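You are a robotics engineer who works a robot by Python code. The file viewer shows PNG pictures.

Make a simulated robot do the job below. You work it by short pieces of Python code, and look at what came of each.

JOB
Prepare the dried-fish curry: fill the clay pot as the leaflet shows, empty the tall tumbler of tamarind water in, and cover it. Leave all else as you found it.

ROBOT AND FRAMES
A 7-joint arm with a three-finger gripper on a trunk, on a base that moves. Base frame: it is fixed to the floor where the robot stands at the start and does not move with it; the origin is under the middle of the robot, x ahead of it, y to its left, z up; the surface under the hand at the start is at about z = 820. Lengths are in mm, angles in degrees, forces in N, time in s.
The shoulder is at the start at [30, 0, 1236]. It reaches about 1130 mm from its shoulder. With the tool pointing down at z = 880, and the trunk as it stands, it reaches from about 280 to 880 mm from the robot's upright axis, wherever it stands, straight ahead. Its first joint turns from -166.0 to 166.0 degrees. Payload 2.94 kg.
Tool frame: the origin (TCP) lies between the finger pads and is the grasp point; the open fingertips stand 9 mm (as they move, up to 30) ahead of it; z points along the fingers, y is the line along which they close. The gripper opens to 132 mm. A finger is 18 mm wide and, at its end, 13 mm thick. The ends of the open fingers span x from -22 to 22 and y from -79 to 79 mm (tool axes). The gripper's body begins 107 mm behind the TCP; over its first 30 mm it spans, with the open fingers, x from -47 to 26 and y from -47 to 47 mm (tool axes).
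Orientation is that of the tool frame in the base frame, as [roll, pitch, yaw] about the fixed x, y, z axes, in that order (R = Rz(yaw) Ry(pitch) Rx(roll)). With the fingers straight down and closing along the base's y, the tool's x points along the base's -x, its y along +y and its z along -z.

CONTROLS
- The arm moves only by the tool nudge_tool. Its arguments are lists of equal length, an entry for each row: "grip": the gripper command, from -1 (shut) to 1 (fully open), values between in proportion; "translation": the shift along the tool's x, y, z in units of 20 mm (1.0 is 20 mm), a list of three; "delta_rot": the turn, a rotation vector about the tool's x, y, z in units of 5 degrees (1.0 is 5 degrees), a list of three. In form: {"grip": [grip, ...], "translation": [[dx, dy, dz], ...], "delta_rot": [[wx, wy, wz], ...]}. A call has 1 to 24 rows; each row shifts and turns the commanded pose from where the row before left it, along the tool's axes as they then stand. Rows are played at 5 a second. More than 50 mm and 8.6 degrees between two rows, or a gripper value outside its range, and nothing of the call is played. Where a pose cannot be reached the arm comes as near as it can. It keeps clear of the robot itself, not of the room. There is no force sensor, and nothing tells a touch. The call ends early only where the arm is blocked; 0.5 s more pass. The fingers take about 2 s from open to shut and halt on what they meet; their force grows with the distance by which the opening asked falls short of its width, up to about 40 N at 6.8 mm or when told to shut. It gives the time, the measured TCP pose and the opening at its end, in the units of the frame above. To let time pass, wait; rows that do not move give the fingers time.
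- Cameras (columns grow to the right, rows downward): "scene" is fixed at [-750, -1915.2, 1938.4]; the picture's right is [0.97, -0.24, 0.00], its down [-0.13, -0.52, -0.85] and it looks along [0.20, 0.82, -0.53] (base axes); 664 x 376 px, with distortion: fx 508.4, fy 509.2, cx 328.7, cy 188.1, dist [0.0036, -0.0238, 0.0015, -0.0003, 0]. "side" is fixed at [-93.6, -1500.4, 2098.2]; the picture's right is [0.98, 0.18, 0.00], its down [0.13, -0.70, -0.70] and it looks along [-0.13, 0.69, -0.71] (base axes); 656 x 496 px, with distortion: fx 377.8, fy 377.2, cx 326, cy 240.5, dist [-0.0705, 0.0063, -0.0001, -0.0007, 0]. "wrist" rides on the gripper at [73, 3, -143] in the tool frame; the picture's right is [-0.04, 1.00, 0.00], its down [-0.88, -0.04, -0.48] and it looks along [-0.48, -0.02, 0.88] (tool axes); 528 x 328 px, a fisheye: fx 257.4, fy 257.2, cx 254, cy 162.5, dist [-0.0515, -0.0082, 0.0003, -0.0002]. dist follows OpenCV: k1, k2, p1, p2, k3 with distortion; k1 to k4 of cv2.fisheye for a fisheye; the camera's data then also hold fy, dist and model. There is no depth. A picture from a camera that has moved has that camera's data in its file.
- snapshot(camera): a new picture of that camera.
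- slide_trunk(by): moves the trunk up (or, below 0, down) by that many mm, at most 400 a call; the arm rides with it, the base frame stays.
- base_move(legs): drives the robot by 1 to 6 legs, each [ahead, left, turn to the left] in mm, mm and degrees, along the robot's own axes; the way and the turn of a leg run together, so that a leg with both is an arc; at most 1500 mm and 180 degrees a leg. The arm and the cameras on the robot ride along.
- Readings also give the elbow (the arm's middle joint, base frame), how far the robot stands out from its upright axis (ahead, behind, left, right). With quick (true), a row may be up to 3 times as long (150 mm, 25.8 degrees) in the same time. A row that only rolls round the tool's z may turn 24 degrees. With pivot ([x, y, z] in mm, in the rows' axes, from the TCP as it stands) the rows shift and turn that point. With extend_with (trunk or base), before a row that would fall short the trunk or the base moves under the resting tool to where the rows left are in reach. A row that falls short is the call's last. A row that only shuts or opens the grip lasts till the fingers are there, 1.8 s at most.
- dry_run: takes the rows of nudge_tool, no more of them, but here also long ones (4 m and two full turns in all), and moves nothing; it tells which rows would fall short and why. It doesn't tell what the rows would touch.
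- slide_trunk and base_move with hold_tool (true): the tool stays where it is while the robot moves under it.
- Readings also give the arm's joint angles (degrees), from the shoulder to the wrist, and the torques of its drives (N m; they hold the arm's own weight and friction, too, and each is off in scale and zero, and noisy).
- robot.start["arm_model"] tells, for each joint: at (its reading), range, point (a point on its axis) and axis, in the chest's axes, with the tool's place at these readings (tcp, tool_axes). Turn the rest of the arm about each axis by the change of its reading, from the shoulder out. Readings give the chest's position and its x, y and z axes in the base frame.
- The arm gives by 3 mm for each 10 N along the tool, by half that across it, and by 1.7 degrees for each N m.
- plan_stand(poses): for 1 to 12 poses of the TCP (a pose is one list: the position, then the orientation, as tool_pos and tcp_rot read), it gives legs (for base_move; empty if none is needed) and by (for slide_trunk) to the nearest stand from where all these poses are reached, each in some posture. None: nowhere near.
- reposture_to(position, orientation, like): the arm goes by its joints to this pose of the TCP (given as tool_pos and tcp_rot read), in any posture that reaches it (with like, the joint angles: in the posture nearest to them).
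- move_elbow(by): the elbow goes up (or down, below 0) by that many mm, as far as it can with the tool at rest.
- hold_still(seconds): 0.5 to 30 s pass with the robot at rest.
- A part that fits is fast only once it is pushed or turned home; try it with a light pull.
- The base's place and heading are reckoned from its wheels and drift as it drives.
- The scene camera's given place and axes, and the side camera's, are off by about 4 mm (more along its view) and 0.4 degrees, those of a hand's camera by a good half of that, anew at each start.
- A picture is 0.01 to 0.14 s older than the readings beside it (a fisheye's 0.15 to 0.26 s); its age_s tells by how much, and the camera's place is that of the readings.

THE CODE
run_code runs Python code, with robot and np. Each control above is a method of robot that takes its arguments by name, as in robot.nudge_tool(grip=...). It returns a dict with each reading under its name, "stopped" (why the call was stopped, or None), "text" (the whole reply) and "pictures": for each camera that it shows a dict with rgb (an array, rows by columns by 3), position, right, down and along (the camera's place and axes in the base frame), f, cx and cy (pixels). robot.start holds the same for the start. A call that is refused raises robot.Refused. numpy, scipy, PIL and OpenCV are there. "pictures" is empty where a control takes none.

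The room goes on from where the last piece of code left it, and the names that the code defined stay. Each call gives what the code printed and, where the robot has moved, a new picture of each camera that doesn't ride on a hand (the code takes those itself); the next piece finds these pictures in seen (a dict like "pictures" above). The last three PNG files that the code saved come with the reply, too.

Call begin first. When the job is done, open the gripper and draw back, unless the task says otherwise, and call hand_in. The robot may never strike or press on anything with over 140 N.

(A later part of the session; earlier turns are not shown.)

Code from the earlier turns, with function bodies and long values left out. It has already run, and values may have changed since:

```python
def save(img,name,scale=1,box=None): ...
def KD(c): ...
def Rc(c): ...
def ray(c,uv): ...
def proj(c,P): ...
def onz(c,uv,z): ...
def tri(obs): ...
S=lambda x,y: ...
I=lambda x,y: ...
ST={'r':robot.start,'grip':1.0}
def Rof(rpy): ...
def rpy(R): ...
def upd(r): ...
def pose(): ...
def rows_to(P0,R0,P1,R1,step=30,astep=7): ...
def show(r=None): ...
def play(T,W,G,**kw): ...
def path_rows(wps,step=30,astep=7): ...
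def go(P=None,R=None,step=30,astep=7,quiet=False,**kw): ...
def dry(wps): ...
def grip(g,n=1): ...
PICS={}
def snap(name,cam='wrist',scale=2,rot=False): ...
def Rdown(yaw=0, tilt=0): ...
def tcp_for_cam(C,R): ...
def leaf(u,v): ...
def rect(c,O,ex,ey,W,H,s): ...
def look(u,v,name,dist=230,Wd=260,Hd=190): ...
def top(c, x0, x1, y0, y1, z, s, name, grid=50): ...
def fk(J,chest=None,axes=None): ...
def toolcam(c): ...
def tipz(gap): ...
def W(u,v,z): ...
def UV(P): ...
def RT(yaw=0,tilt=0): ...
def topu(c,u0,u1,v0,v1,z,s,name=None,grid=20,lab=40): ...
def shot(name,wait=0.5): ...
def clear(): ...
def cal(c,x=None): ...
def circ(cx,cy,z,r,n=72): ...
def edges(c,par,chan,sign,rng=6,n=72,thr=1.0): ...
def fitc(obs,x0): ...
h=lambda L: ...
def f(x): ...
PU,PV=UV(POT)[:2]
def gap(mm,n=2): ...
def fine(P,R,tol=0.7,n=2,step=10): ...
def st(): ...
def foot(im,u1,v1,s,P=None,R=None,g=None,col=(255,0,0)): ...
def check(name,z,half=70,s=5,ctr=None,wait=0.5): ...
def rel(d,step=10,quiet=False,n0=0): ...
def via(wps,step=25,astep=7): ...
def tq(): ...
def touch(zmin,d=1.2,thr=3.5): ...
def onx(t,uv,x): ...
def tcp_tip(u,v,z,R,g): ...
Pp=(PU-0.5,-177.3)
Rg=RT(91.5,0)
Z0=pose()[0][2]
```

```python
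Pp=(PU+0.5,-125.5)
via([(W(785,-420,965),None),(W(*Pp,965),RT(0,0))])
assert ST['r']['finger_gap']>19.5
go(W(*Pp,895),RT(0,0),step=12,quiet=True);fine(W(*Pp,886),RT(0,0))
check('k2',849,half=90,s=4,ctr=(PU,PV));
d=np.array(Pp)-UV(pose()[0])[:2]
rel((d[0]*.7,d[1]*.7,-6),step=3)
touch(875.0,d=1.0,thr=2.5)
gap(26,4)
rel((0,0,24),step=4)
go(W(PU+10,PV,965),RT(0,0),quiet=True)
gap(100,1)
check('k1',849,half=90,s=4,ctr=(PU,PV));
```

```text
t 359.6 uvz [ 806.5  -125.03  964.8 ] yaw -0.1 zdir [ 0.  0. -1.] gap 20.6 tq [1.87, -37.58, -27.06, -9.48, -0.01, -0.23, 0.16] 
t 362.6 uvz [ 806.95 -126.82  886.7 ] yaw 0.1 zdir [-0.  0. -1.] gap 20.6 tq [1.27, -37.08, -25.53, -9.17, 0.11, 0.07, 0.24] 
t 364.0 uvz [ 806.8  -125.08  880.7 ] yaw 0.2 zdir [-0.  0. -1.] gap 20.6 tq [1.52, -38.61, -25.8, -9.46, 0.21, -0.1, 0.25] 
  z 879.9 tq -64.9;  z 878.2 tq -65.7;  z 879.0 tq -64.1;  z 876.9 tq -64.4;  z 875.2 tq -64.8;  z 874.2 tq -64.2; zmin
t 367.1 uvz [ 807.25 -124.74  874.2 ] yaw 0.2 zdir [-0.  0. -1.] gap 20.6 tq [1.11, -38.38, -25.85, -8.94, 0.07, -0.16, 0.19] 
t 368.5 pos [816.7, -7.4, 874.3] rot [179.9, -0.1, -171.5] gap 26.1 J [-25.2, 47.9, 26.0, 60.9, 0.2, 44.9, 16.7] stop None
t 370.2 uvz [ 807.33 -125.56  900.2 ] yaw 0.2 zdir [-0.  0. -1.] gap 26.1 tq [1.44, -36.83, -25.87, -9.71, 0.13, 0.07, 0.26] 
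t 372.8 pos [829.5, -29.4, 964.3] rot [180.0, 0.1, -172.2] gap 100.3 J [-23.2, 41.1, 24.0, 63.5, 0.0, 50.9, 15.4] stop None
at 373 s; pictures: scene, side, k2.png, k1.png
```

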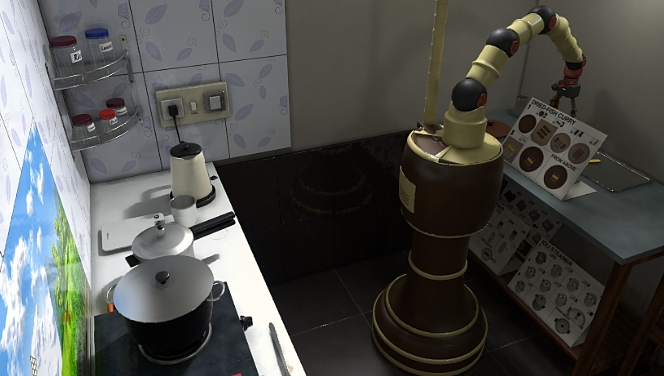

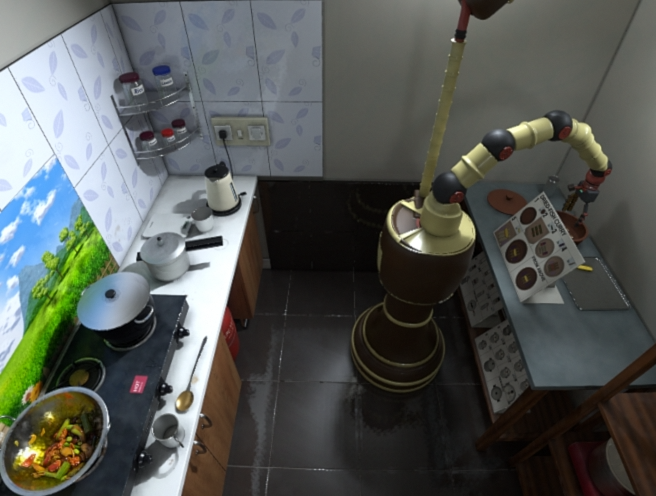

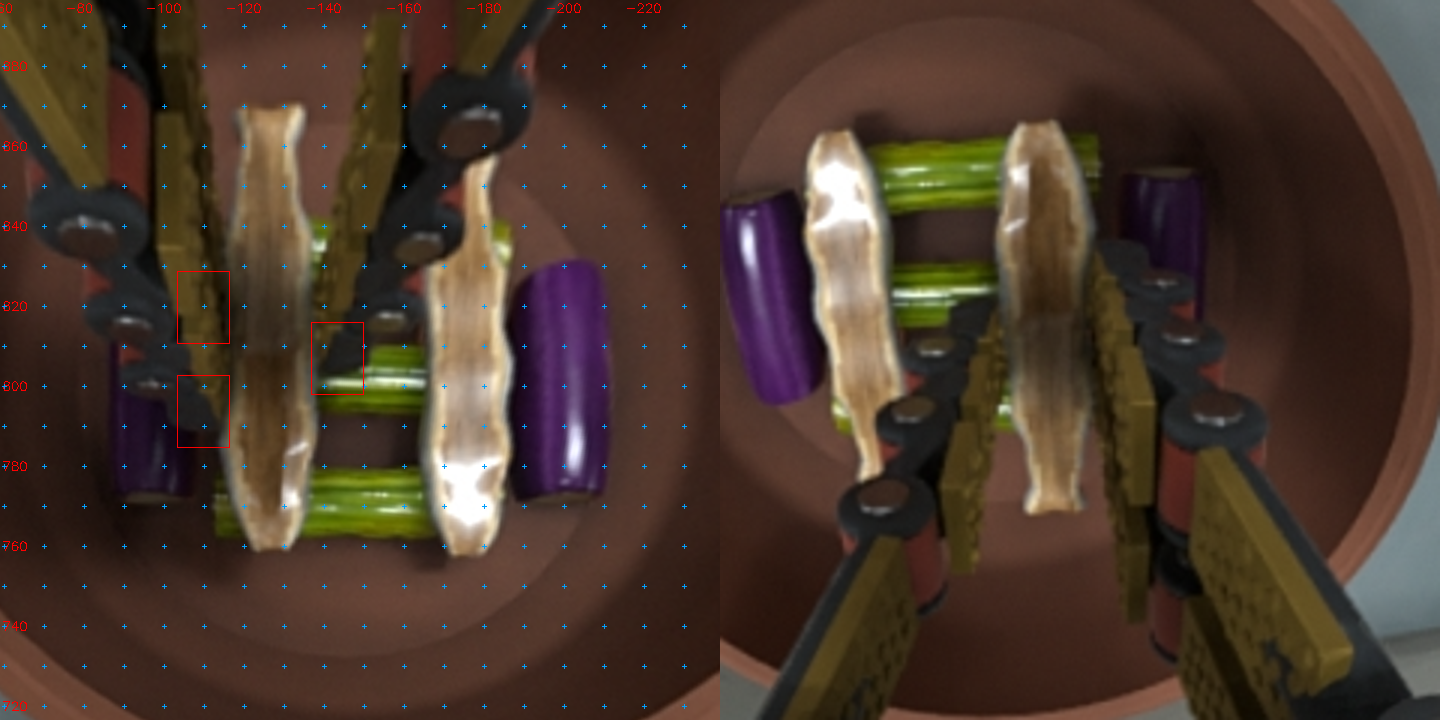

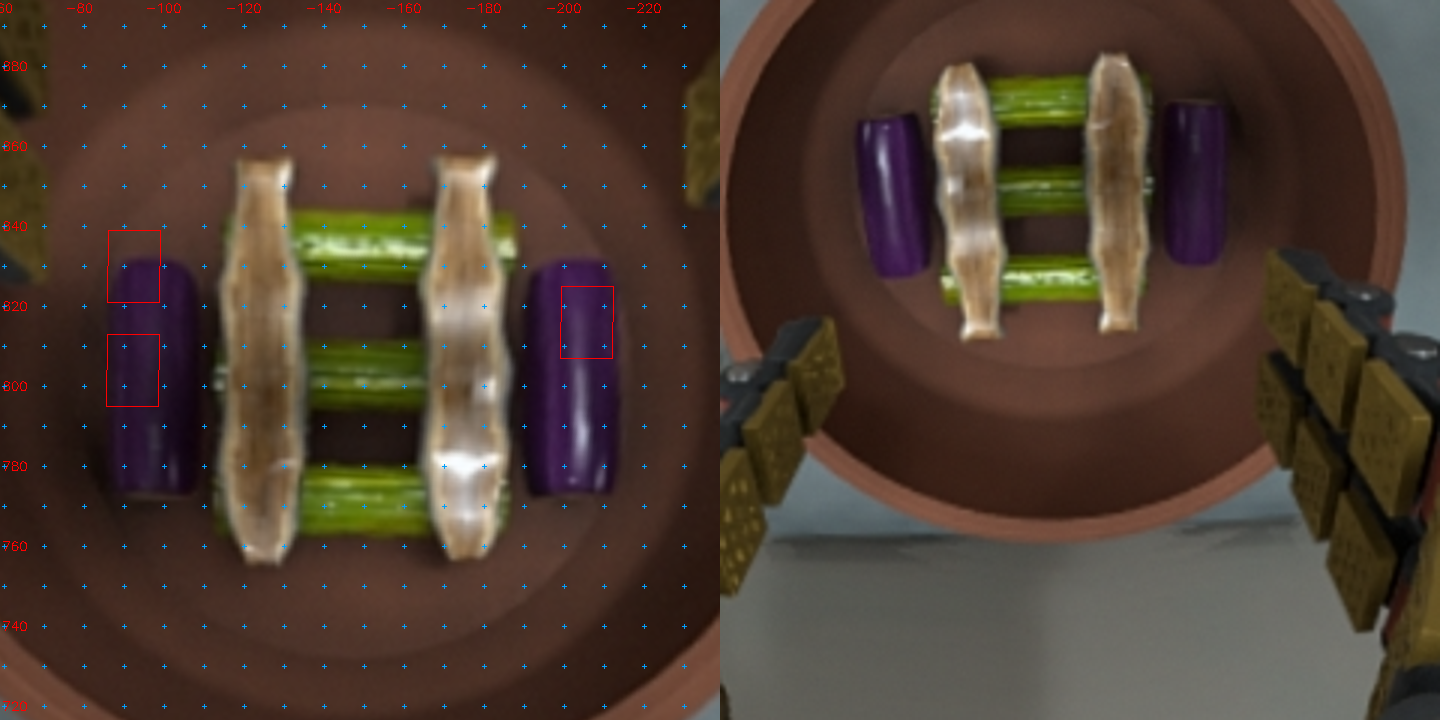

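```python
gap(27,1)
Rg=RT(0.3,0)
via([(W(797,-325,965),Rg),(W(796,-325,890),Rg)])
fine(W(795.5,-325.3,872),Rg)
check('k2',831,half=60,s=6)
rel((0,0,-8),step=4)
touch(851)
```

```text
t 374.9 pos [829.3, -29.7, 964.3] rot [179.7, 0.2, -172.2] gap 26.9 J [-23.1, 41.0, 24.0, 63.6, 0.4, 50.8, 15.1] stop None
t 377.9 uvz [ 795.74 -324.87  889.8 ] yaw 0.6 zdir [-0. -0. -1.] gap 26.9 tq [1.85, -34.92, -24.89, -8.39, 0.18, -0.03, 0.14] 
t 379.4 uvz [ 794.99 -323.05  872.  ] yaw 0.5 zdir [ 0.01 -0.   -1.  ] gap 26.9 tq [0.87, -35.37, -24.21, -8.83, -0.01, -0.36, 0.26] 
t 380.6 uvz [ 794.45 -325.39  863.5 ] yaw 0.5 zdir [ 0.01 -0.   -1.  ] gap 26.9 tq [0.5, -35.23, -24.67, -7.77, -0.06, -0.14, 0.23] 
  z 861.4 tq -60.5;  z 861.6 tq -61.1;  z 861.1 tq -61.0;  z 857.9 tq -60.2;  z 859.0 tq -61.5;  z 857.7 tq -61.6;  z 856.8 tq -60.3;  z 856.1 tq -60.6;  z 852.9 tq -61.8;  z 852.6 tq -57.4; touch
t 385.2 uvz [ 794.65 -324.01  852.6 ] yaw 0.5 zdir [ 0.01 -0.   -1.  ] gap 26.4 tq [0.98, -33.1, -24.29, -8.48, 0.3, -0.28, 0.24]
at 385 s; pictures: scene, side, k2.png
```

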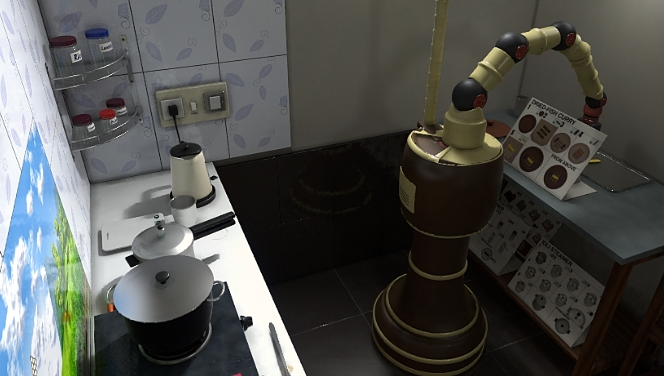

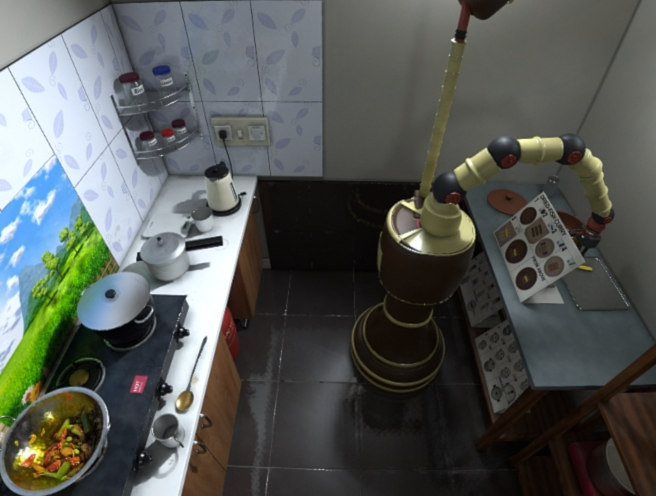

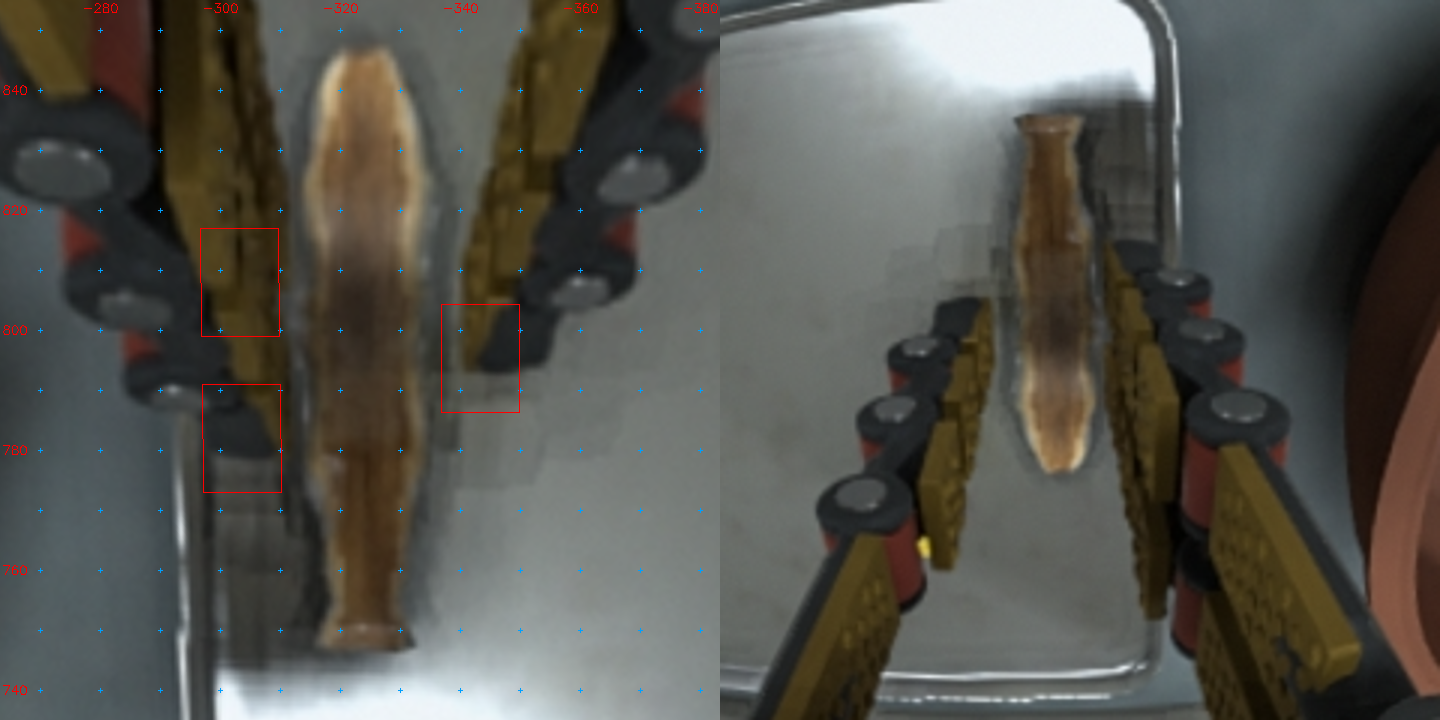

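```python
rel((0,0,2.2))
gap(17,3)
Z0=pose()[0][2]
rel((0,0,8),step=3)
upd(robot.hold_still(seconds=1.0));st()
rel((0,0,20),step=8)
check('k2',pose()[0][2]-Z0+831.5,half=60,s=6);print(Z0)
assert ST['r']['finger_gap']>19.5
Pp=(PU+2,-151)
via([(W(800,-324,968),None),(W(810,-220,968),RT(90,0)),(W(*Pp,968),RT(180,0))])
assert ST['r']['finger_gap']>19.5
go(W(*Pp,900),RT(180,0),step=12,quiet=True);fine(W(*Pp,892),RT(180,0))
check('k1',850,half=90,s=4,ctr=(PU,PV));show()
```

```text
t 385.9 uvz [ 795.47 -323.22  854.6 ] yaw 0.5 zdir [ 0.01 -0.   -1.  ] gap 26.8 tq [1.0, -36.76, -24.6, -7.8, 0.03, -0.22, 0.23] 
t 387.2 pos [833.3, -206.7, 854.4] rot [-179.8, 0.2, -171.1] gap 20.3 J [-9.3, 43.4, 30.3, 67.3, -0.3, 38.4, 0.7] stop None
t 388.1 uvz [ 795.3 -323.7  863.5] yaw 0.6 zdir [ 0.01 -0.   -1.  ] gap 20.3 tq [1.24, -34.95, -25.02, -8.69, 0.08, -0.08, 0.25] 
t 389.1 uvz [ 796.5  -325.19  863.  ] yaw 0.6 zdir [ 0. -0. -1.] gap 20.3 tq [1.31, -36.03, -24.93, -8.42, 0.03, -0.09, 0.2] 
t 390.1 uvz [ 795.67 -325.37  882.1 ] yaw 0.6 zdir [ 0. -0. -1.] gap 20.3 tq [2.36, -33.57, -25.6, -8.76, 0.15, -0.2, 0.13] 
854.4
t 397.5 uvz [ 810.29 -149.64  967.6 ] yaw 179.8 zdir [ 0.  0. -1.] gap 20.3 tq [1.51, -36.69, -26.5, -9.81, 0.1, -0.18, 0.13] 
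t 400.5 uvz [ 807.93 -151.21  892.3 ] yaw -179.8 zdir [-0.  0. -1.] gap 20.3 tq [1.21, -37.67, -26.31, -9.31, 0.03, -0.15, 0.2] 
t 401.0 pos [821.7, -32.6, 892.7] rot [-179.8, 0.2, 8.5] gap 20.3 J [-23.2, 45.3, 26.5, 62.6, 0.2, 45.3, -165.4] stop None
at 401 s; pictures: scene, side, k2.png, k1.png
```

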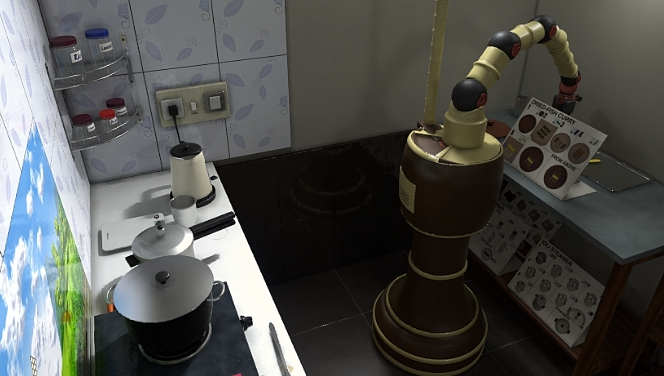

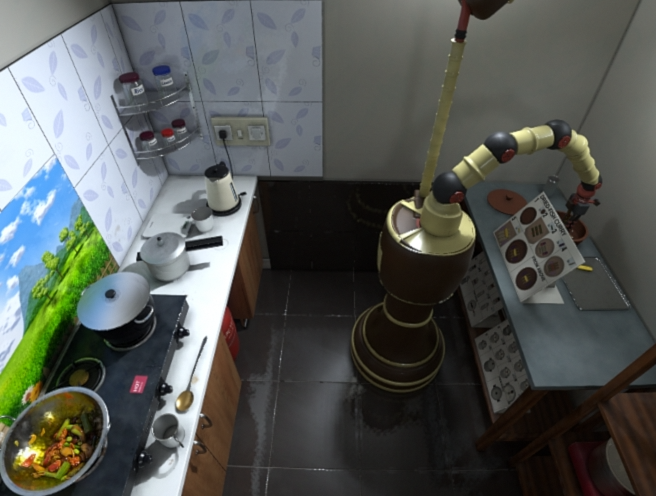

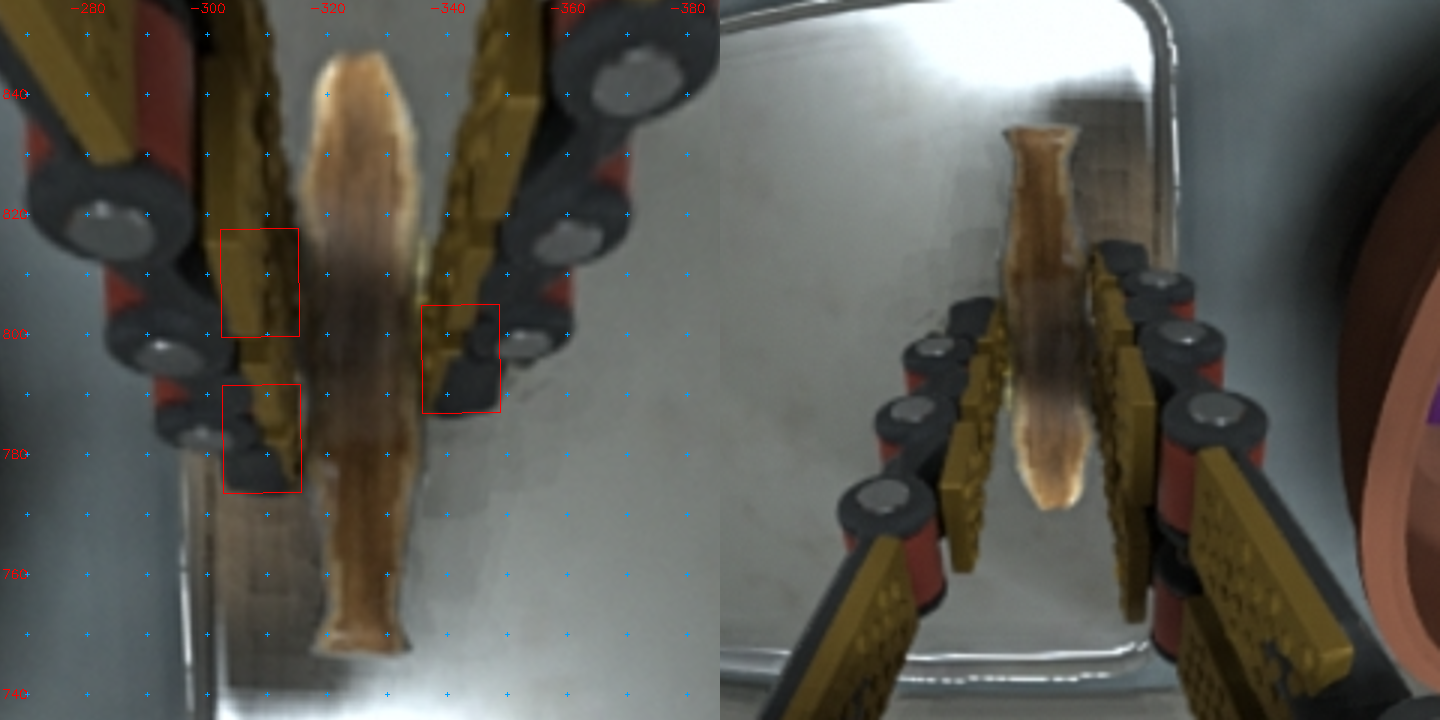

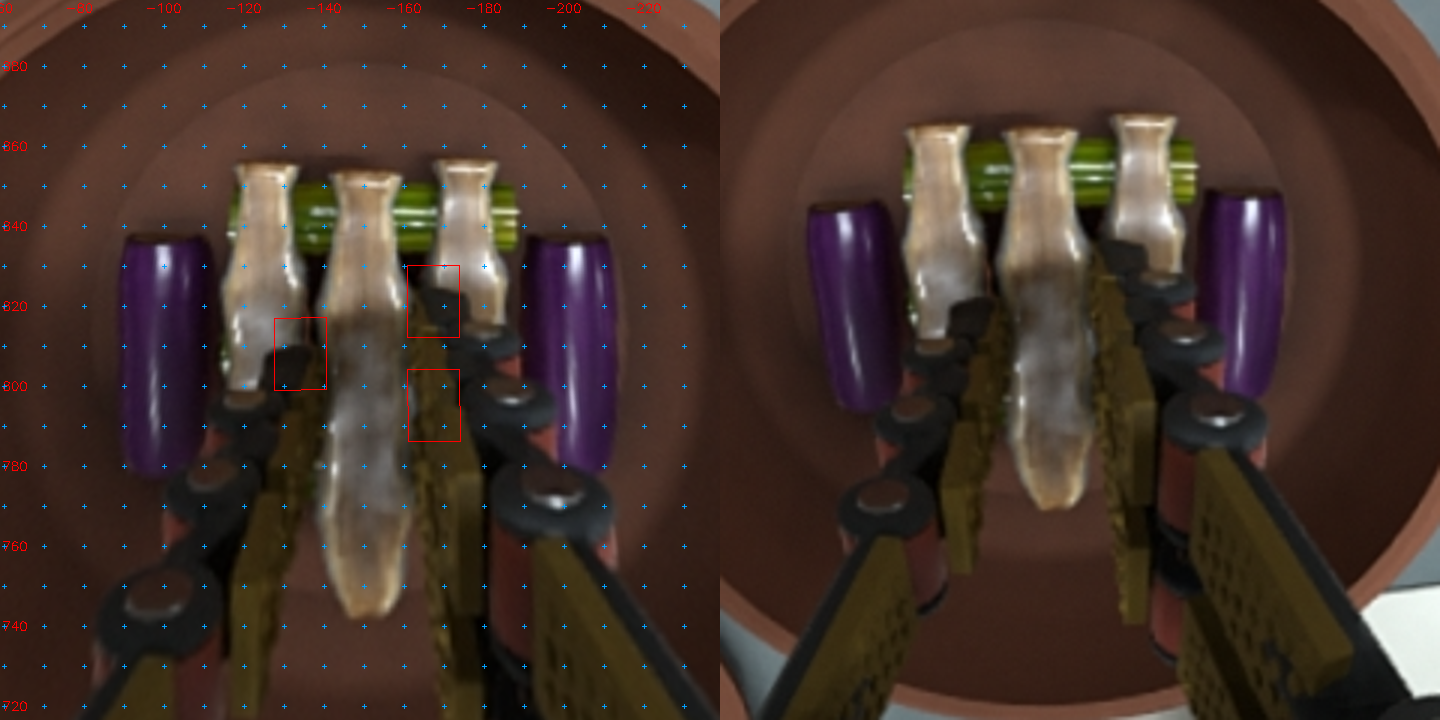

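```python
rel((0,0,-5),step=3)
touch(880.5,d=1.0,thr=2.5)
rel((0,0,0.8),quiet=True)
gap(25.5,4)
rel((0,0,24),step=4)
go(W(PU,PV,968),RT(180,0),quiet=True)
via([(W(PU,PV,968),RT(90,0)),(W(PU+10,PV,965),RT(0,0))])
gap(100,1)
check('k1',850,half=90,s=4,ctr=(PU,PV))
gap(32,1)
Rg=RT(-10,0)
via([(W(840,-361,965),Rg),(W(842.5,-361.5,890),Rg)])
fine(W(842.5,-361.5,875),Rg)
check('k2',833,half=60,s=6);
```

```text
t 402.0 uvz [ 806.34 -151.08  887.7 ] yaw -179.8 zdir [-0.  0. -1.] gap 20.3 tq [2.15, -37.86, -25.73, -9.09, -0.01, -0.22, 0.2] 
  z 887.3 tq -63.5;  z 885.0 tq -63.7;  z 885.2 tq -64.7;  z 884.3 tq -65.4;  z 882.0 tq -63.4;  z 881.2 tq -64.4;  z 881.2 tq -63.4;  z 878.9 tq -64.4; zmin
t 406.3 uvz [ 808.08 -150.93  878.9 ] yaw -179.8 zdir [-0.  0. -1.] gap 20.3 tq [0.93, -38.23, -26.2, -9.66, 0.0, -0.08, 0.23] 
t 407.9 pos [821.1, -33.1, 879.4] rot [-179.7, -0.4, 8.6] gap 25.7 J [-23.2, 45.8, 27.1, 62.7, 0.3, 43.5, -165.5] stop None
t 409.5 uvz [ 808.05 -151.13  904.6 ] yaw -179.7 zdir [ 0.01  0.01 -1.  ] gap 25.7 tq [1.13, -36.82, -25.73, -10.24, 0.0, -0.13, 0.27] 
t 416.5 uvz [ 818.4  -150.82  965.1 ] yaw 0.0 zdir [-0.01 -0.01 -1.  ] gap 25.7 tq [0.77, -38.53, -26.96, -9.71, 0.15, -0.23, 0.23] 
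t 418.1 pos [830.6, -31.4, 965.6] rot [-179.9, -0.6, -171.7] gap 99.7 J [-23.1, 41.5, 23.7, 62.7, 0.2, 52.3, 14.8] stop None
t 420.0 pos [830.6, -31.5, 965.5] rot [-179.7, -0.5, -171.7] gap 31.5 J [-23.2, 41.5, 23.7, 62.7, -0.2, 52.2, 15.1] stop None
t 423.2 uvz [ 842.07 -360.54  891.6 ] yaw -10.0 zdir [ 0.  0. -1.] gap 31.5 tq [1.89, -38.24, -25.58, -9.56, 0.07, -0.19, 0.28] 
t 424.5 uvz [ 842.03 -361.54  873.4 ] yaw -10.0 zdir [-0.   -0.01 -1.  ] gap 31.5 tq [1.08, -38.76, -26.32, -8.92, 0.0, -0.03, 0.23]
at 425 s; pictures: scene, side, k1.png, k2.png
```

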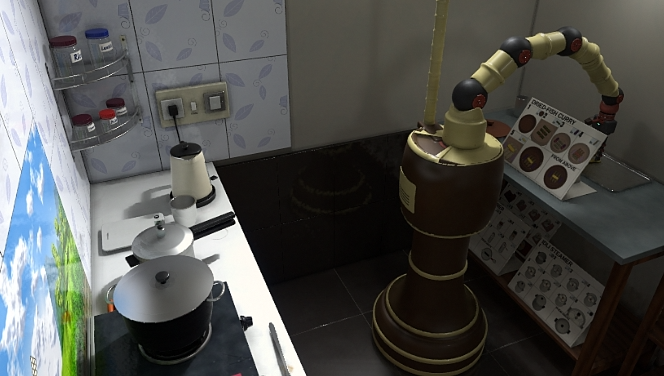

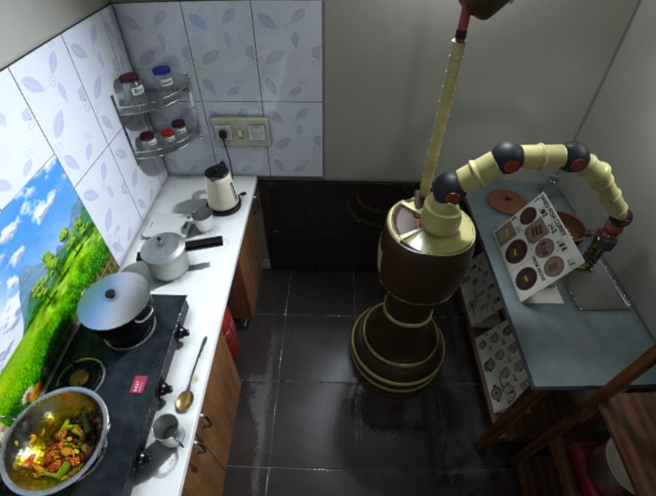

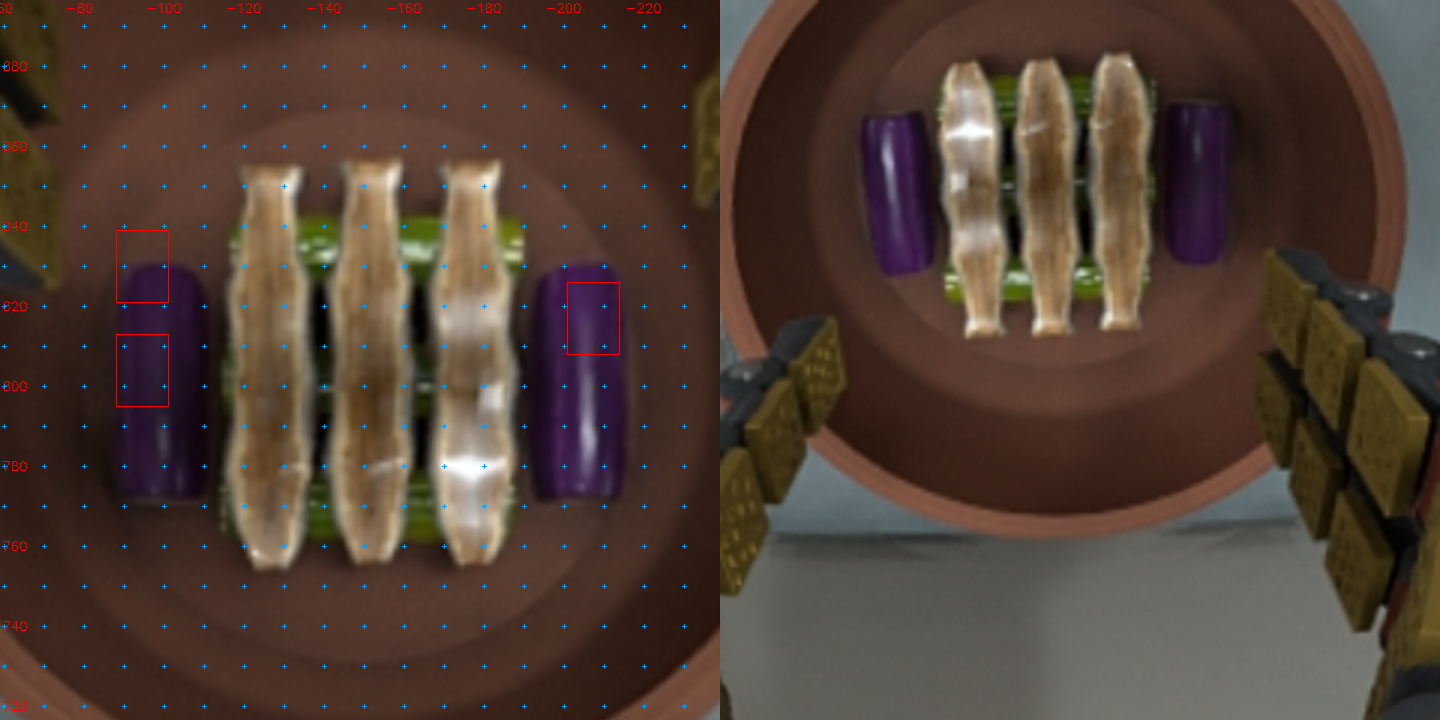

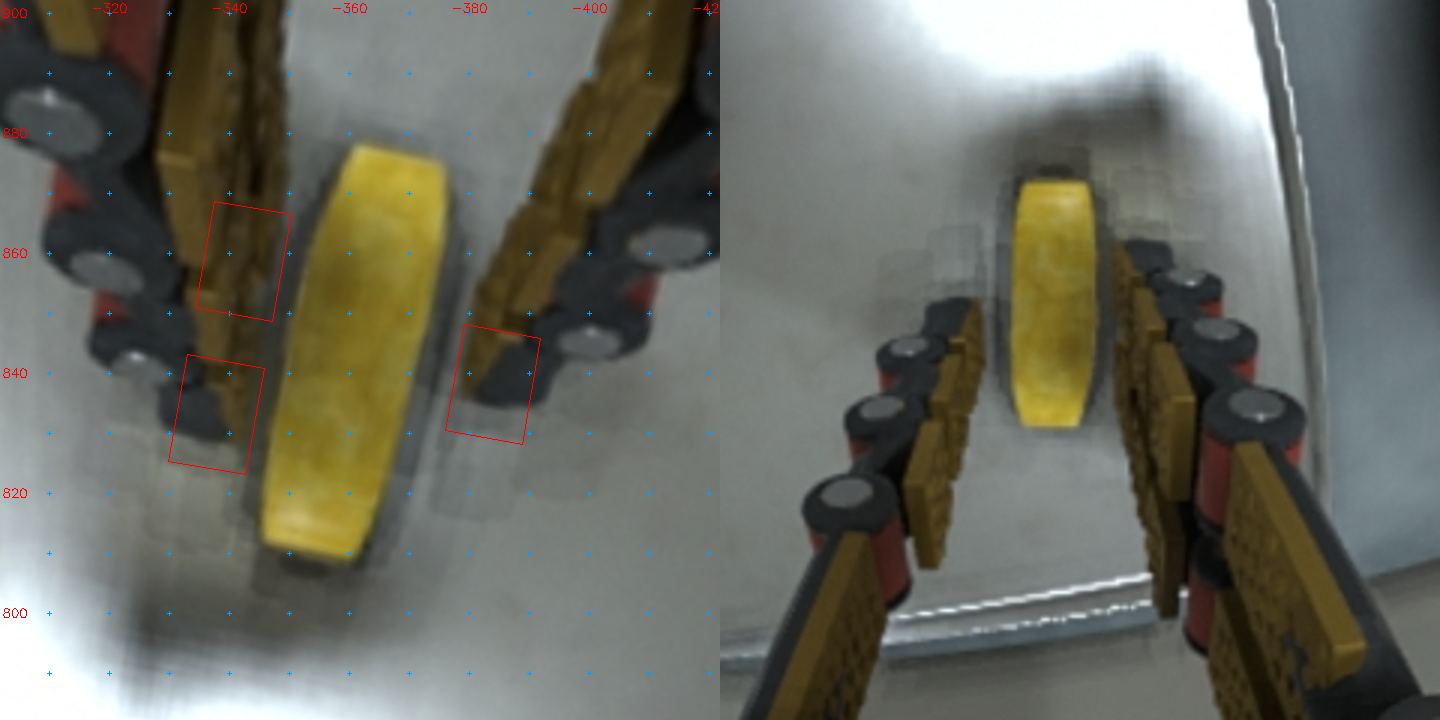

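```python
gap(28,2)
go(W(841.5,-360.7,860),RT(-12.7,0),step=4,quiet=True);st()
touch(855.5)
gap(17,3)
Z0=pose()[0][2]
rel((0,0,8),step=3)
upd(robot.hold_still(seconds=1.0));st()
rel((0,0,20),step=8)
check('k2',pose()[0][2]-Z0+837,half=60,s=6);print(Z0)
```

```text
t 425.9 pos [885.5, -236.0, 873.8] rot [-179.6, -0.4, 178.3] gap 28.5 J [-6.5, 48.6, 25.7, 59.8, -0.4, 45.8, 8.5] stop None
t 427.2 uvz [ 842.36 -359.97  859.3 ] yaw -12.7 zdir [ 0. -0. -1.] gap 28.5 tq [0.98, -38.48, -25.58, -8.62, 0.01, -0.13, 0.27] 
  z 859.1 tq -64.2;  z 859.8 tq -64.0;  z 857.0 tq -64.5;  z 855.0 tq -65.1; zmin
t 429.1 uvz [ 841.   -361.69  855.  ] yaw -12.7 zdir [ 0. -0. -1.] gap 28.5 tq [1.49, -38.92, -26.19, -9.16, 0.1, 0.01, 0.24] 
t 430.4 pos [884.7, -234.9, 855.6] rot [-179.9, 0.3, 175.7] gap 22.1 J [-6.4, 49.8, 26.3, 59.4, -0.1, 43.8, 10.9] stop None
t 431.3 uvz [ 841.33 -360.12  862.5 ] yaw -12.7 zdir [ 0.01 -0.   -1.  ] gap 22.1 tq [0.67, -38.02, -26.41, -9.68, 0.12, -0.05, 0.15] 
t 432.3 uvz [ 841.52 -360.15  862.5 ] yaw -12.7 zdir [ 0.01 -0.   -1.  ] gap 22.1 tq [0.6, -38.6, -25.89, -8.72, 0.07, -0.07, 0.23] 
t 433.3 uvz [ 839.69 -358.87  884.5 ] yaw -12.7 zdir [ 0.01 -0.   -1.  ] gap 22.1 tq [0.72, -36.75, -26.31, -9.79, 0.05, 0.01, 0.28] 
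855.6
at 434 s; pictures: scene, side, k2.png
```

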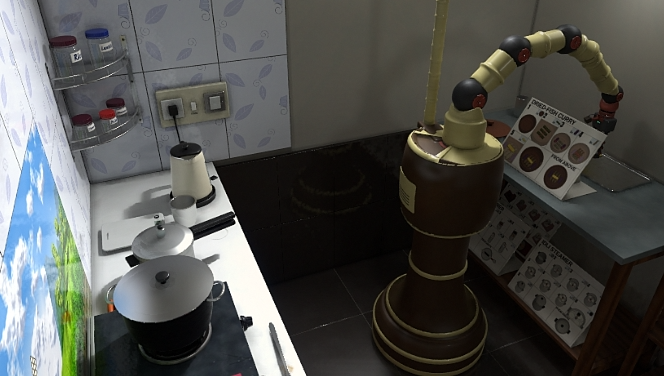

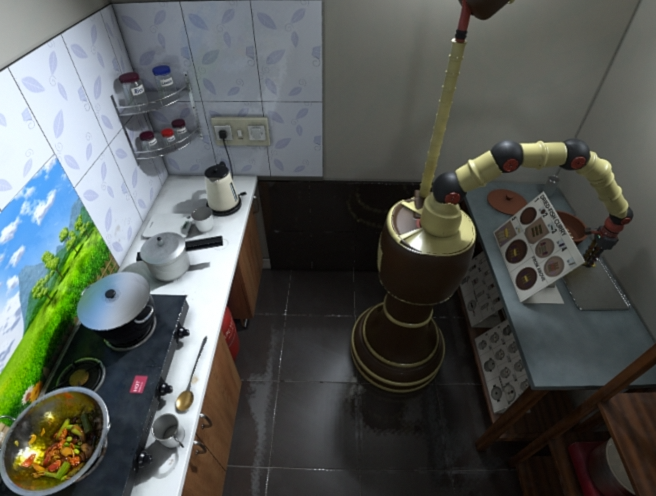

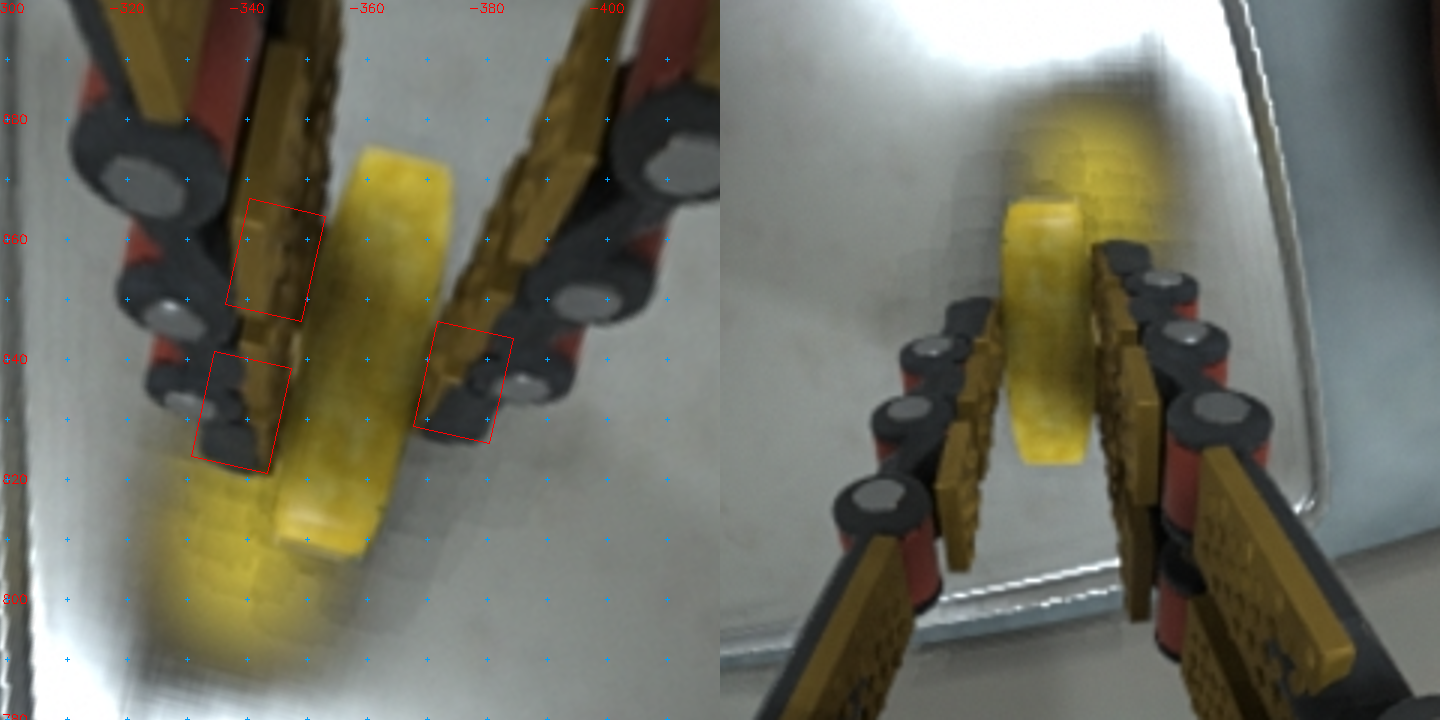

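```python
Pp=(PU,-152.2)
via([(W(835,-355,968),None),(W(*Pp,968),RT(90,0))])
assert ST['r']['finger_gap']>21
go(W(*Pp,905),RT(90,0),step=12,quiet=True);fine(W(*Pp,895),RT(90,0))
check('k2',855,half=90,s=4,ctr=(PU,PV));
d=np.array(Pp)-UV(pose()[0])[:2]
rel((d[0]*.7,d[1]*.7,-5),step=3)
touch(882.0,d=1.0,thr=2.5)
rel((0,0,0.8),quiet=True)
gap(29,4)
rel((0,0,24),step=4)
via([(W(PU,PV,968),RT(90,0)),(W(PU+50,PV,1000),RT(0,-12))])
gap(132,1)
c=check('k1',848,half=112,s=3.5,ctr=(PU,PV));PICS['filled']=c
```

```text
t 438.1 uvz [ 807.16 -153.73  968.7 ] yaw 89.7 zdir [ 0.    0.01 -1.  ] gap 22.1 tq [0.99, -35.25, -27.38, -10.59, -0.08, 0.03, 0.31] 
t 440.9 uvz [ 806.11 -151.25  894.6 ] yaw 89.6 zdir [-0. -0. -1.] gap 22.1 tq [1.7, -37.81, -26.89, -9.09, 0.13, -0.08, 0.26] 
t 442.2 uvz [ 805.97 -151.53  888.7 ] yaw 89.6 zdir [-0. -0. -1.] gap 22.1 tq [0.93, -38.08, -26.39, -8.7, 0.02, -0.07, 0.25] 
  z 888.5 tq -62.7;  z 887.4 tq -63.8;  z 887.5 tq -62.7;  z 886.4 tq -62.5;  z 884.3 tq -64.0;  z 883.9 tq -62.8;  z 882.5 tq -63.7;  z 880.9 tq -62.6; zmin
t 446.1 uvz [ 806.59 -152.84  880.9 ] yaw 89.6 zdir [-0.  0. -1.] gap 22.1 tq [1.21, -36.95, -25.65, -9.08, 0.03, -0.14, 0.3] 
t 448.0 pos [819.2, -34.2, 881.8] rot [179.8, -0.2, -82.1] gap 29.3 J [-23.2, 46.0, 26.9, 62.2, -0.1, 44.7, -74.7] stop None
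t 449.7 uvz [ 807.04 -152.5   906.6 ] yaw 89.6 zdir [-0. -0. -1.] gap 29.3 tq [1.45, -37.51, -26.74, -9.4, 0.02, 0.03, 0.14] 
t 453.4 uvz [ 857.94 -150.63  998.8 ] yaw 0.1 zdir [-0.21 -0.   -0.98] gap 29.3 tq [0.84, -41.81, -27.46, -10.61, 0.23, 0.38, 0.14] 
t 455.1 pos [870.9, -24.8, 999.1] rot [179.9, -12.2, -171.7] gap 131.6 J [-21.4, 58.3, 11.4, 43.5, 2.9, 78.3, 12.2] stop None
at 456 s; pictures: scene, side, k2.png, k1.png
```

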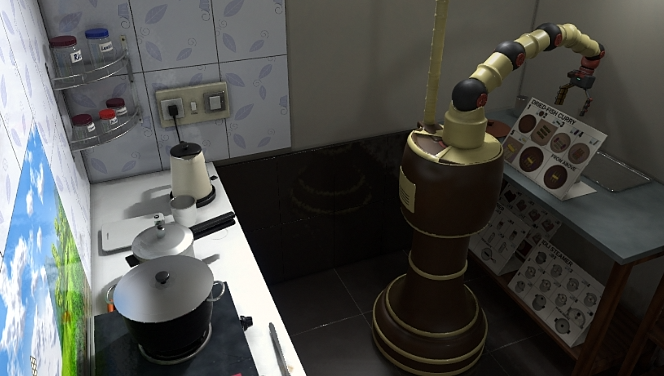

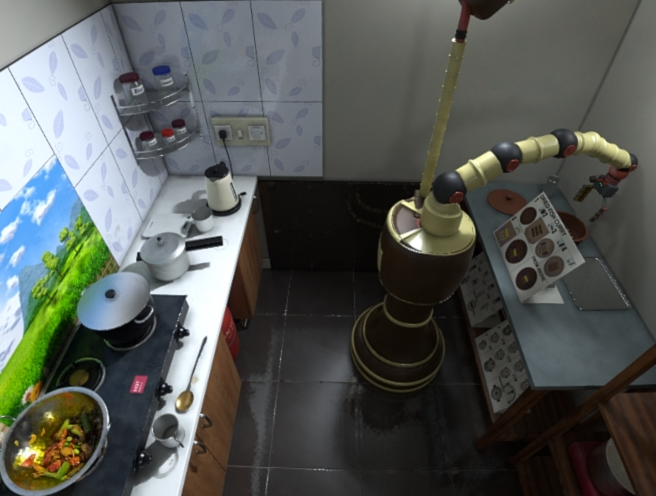

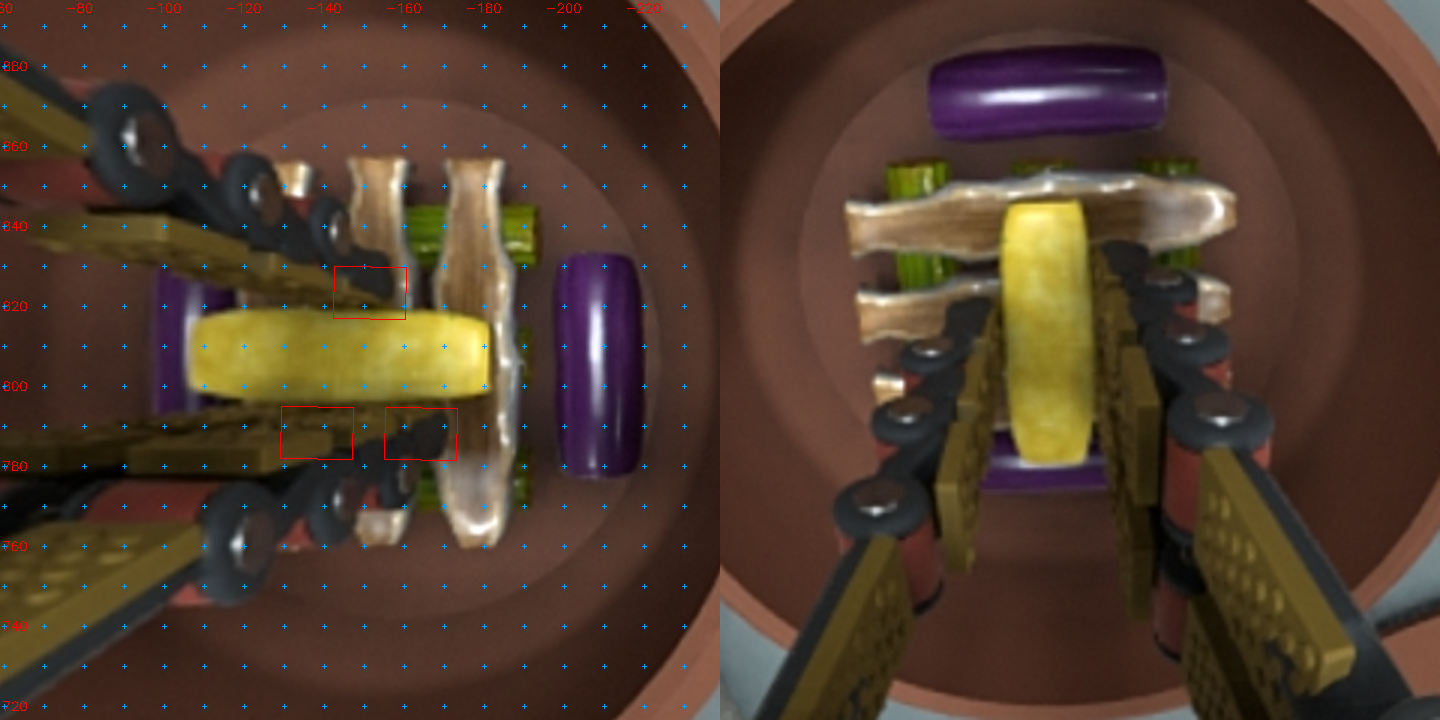

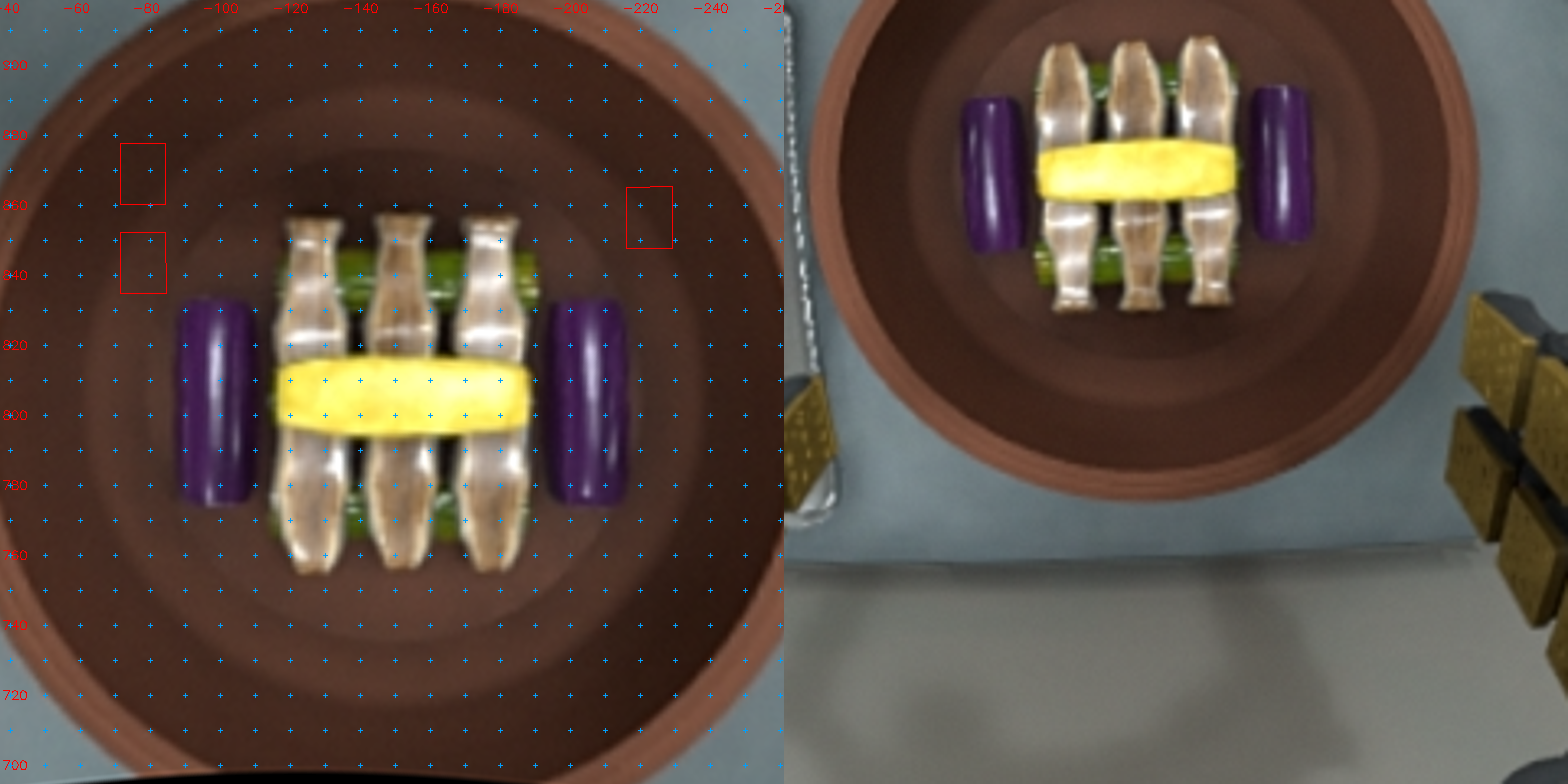

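```python
wp=[(W(810,-120,1060),RT(0,0)),(W(790,60,1060),RT(35,10))]
dry(wp);via(wp);print(clear())
c=shot('u1');save(c['rgb'],'u1.png',2)
wp=[(W(740,130,1010),RT(15,25))]
dry(wp);via(wp);print(clear())
c=shot('u2');save(c['rgb'],'u2.png',2)
wp=[(W(620,110,1000),RT(0,5))]
dry(wp);via(wp);print(clear())
c=shot('u3');save(c['rgb'],'u3.png',2)
```

```text
every row is in reach
t 458.6 uvz [ 787.81   59.3  1060.8 ] yaw 35.0 zdir [ 0.14  0.1  -0.98] gap 131.6 tq [1.42, -36.3, -27.25, -10.65, 0.26, -0.53, 0.22] 
242
every row is in reach
t 460.7 uvz [ 740.13  131.43 1010.3 ] yaw 15.4 zdir [ 0.41  0.11 -0.91] gap 131.6 tq [0.3, -34.63, -26.78, -10.3, -0.34, -0.87, 0.35] 
259
every row is in reach
t 462.7 uvz [ 618.92  109.7  1000.4 ] yaw -0.2 zdir [ 0.09  0.   -1.  ] gap 131.6 tq [0.83, -32.67, -25.63, -10.0, -0.01, -0.32, 0.18] 
240
at 463 s; pictures: scene, side, u1.png, u2.png, u3.png
```

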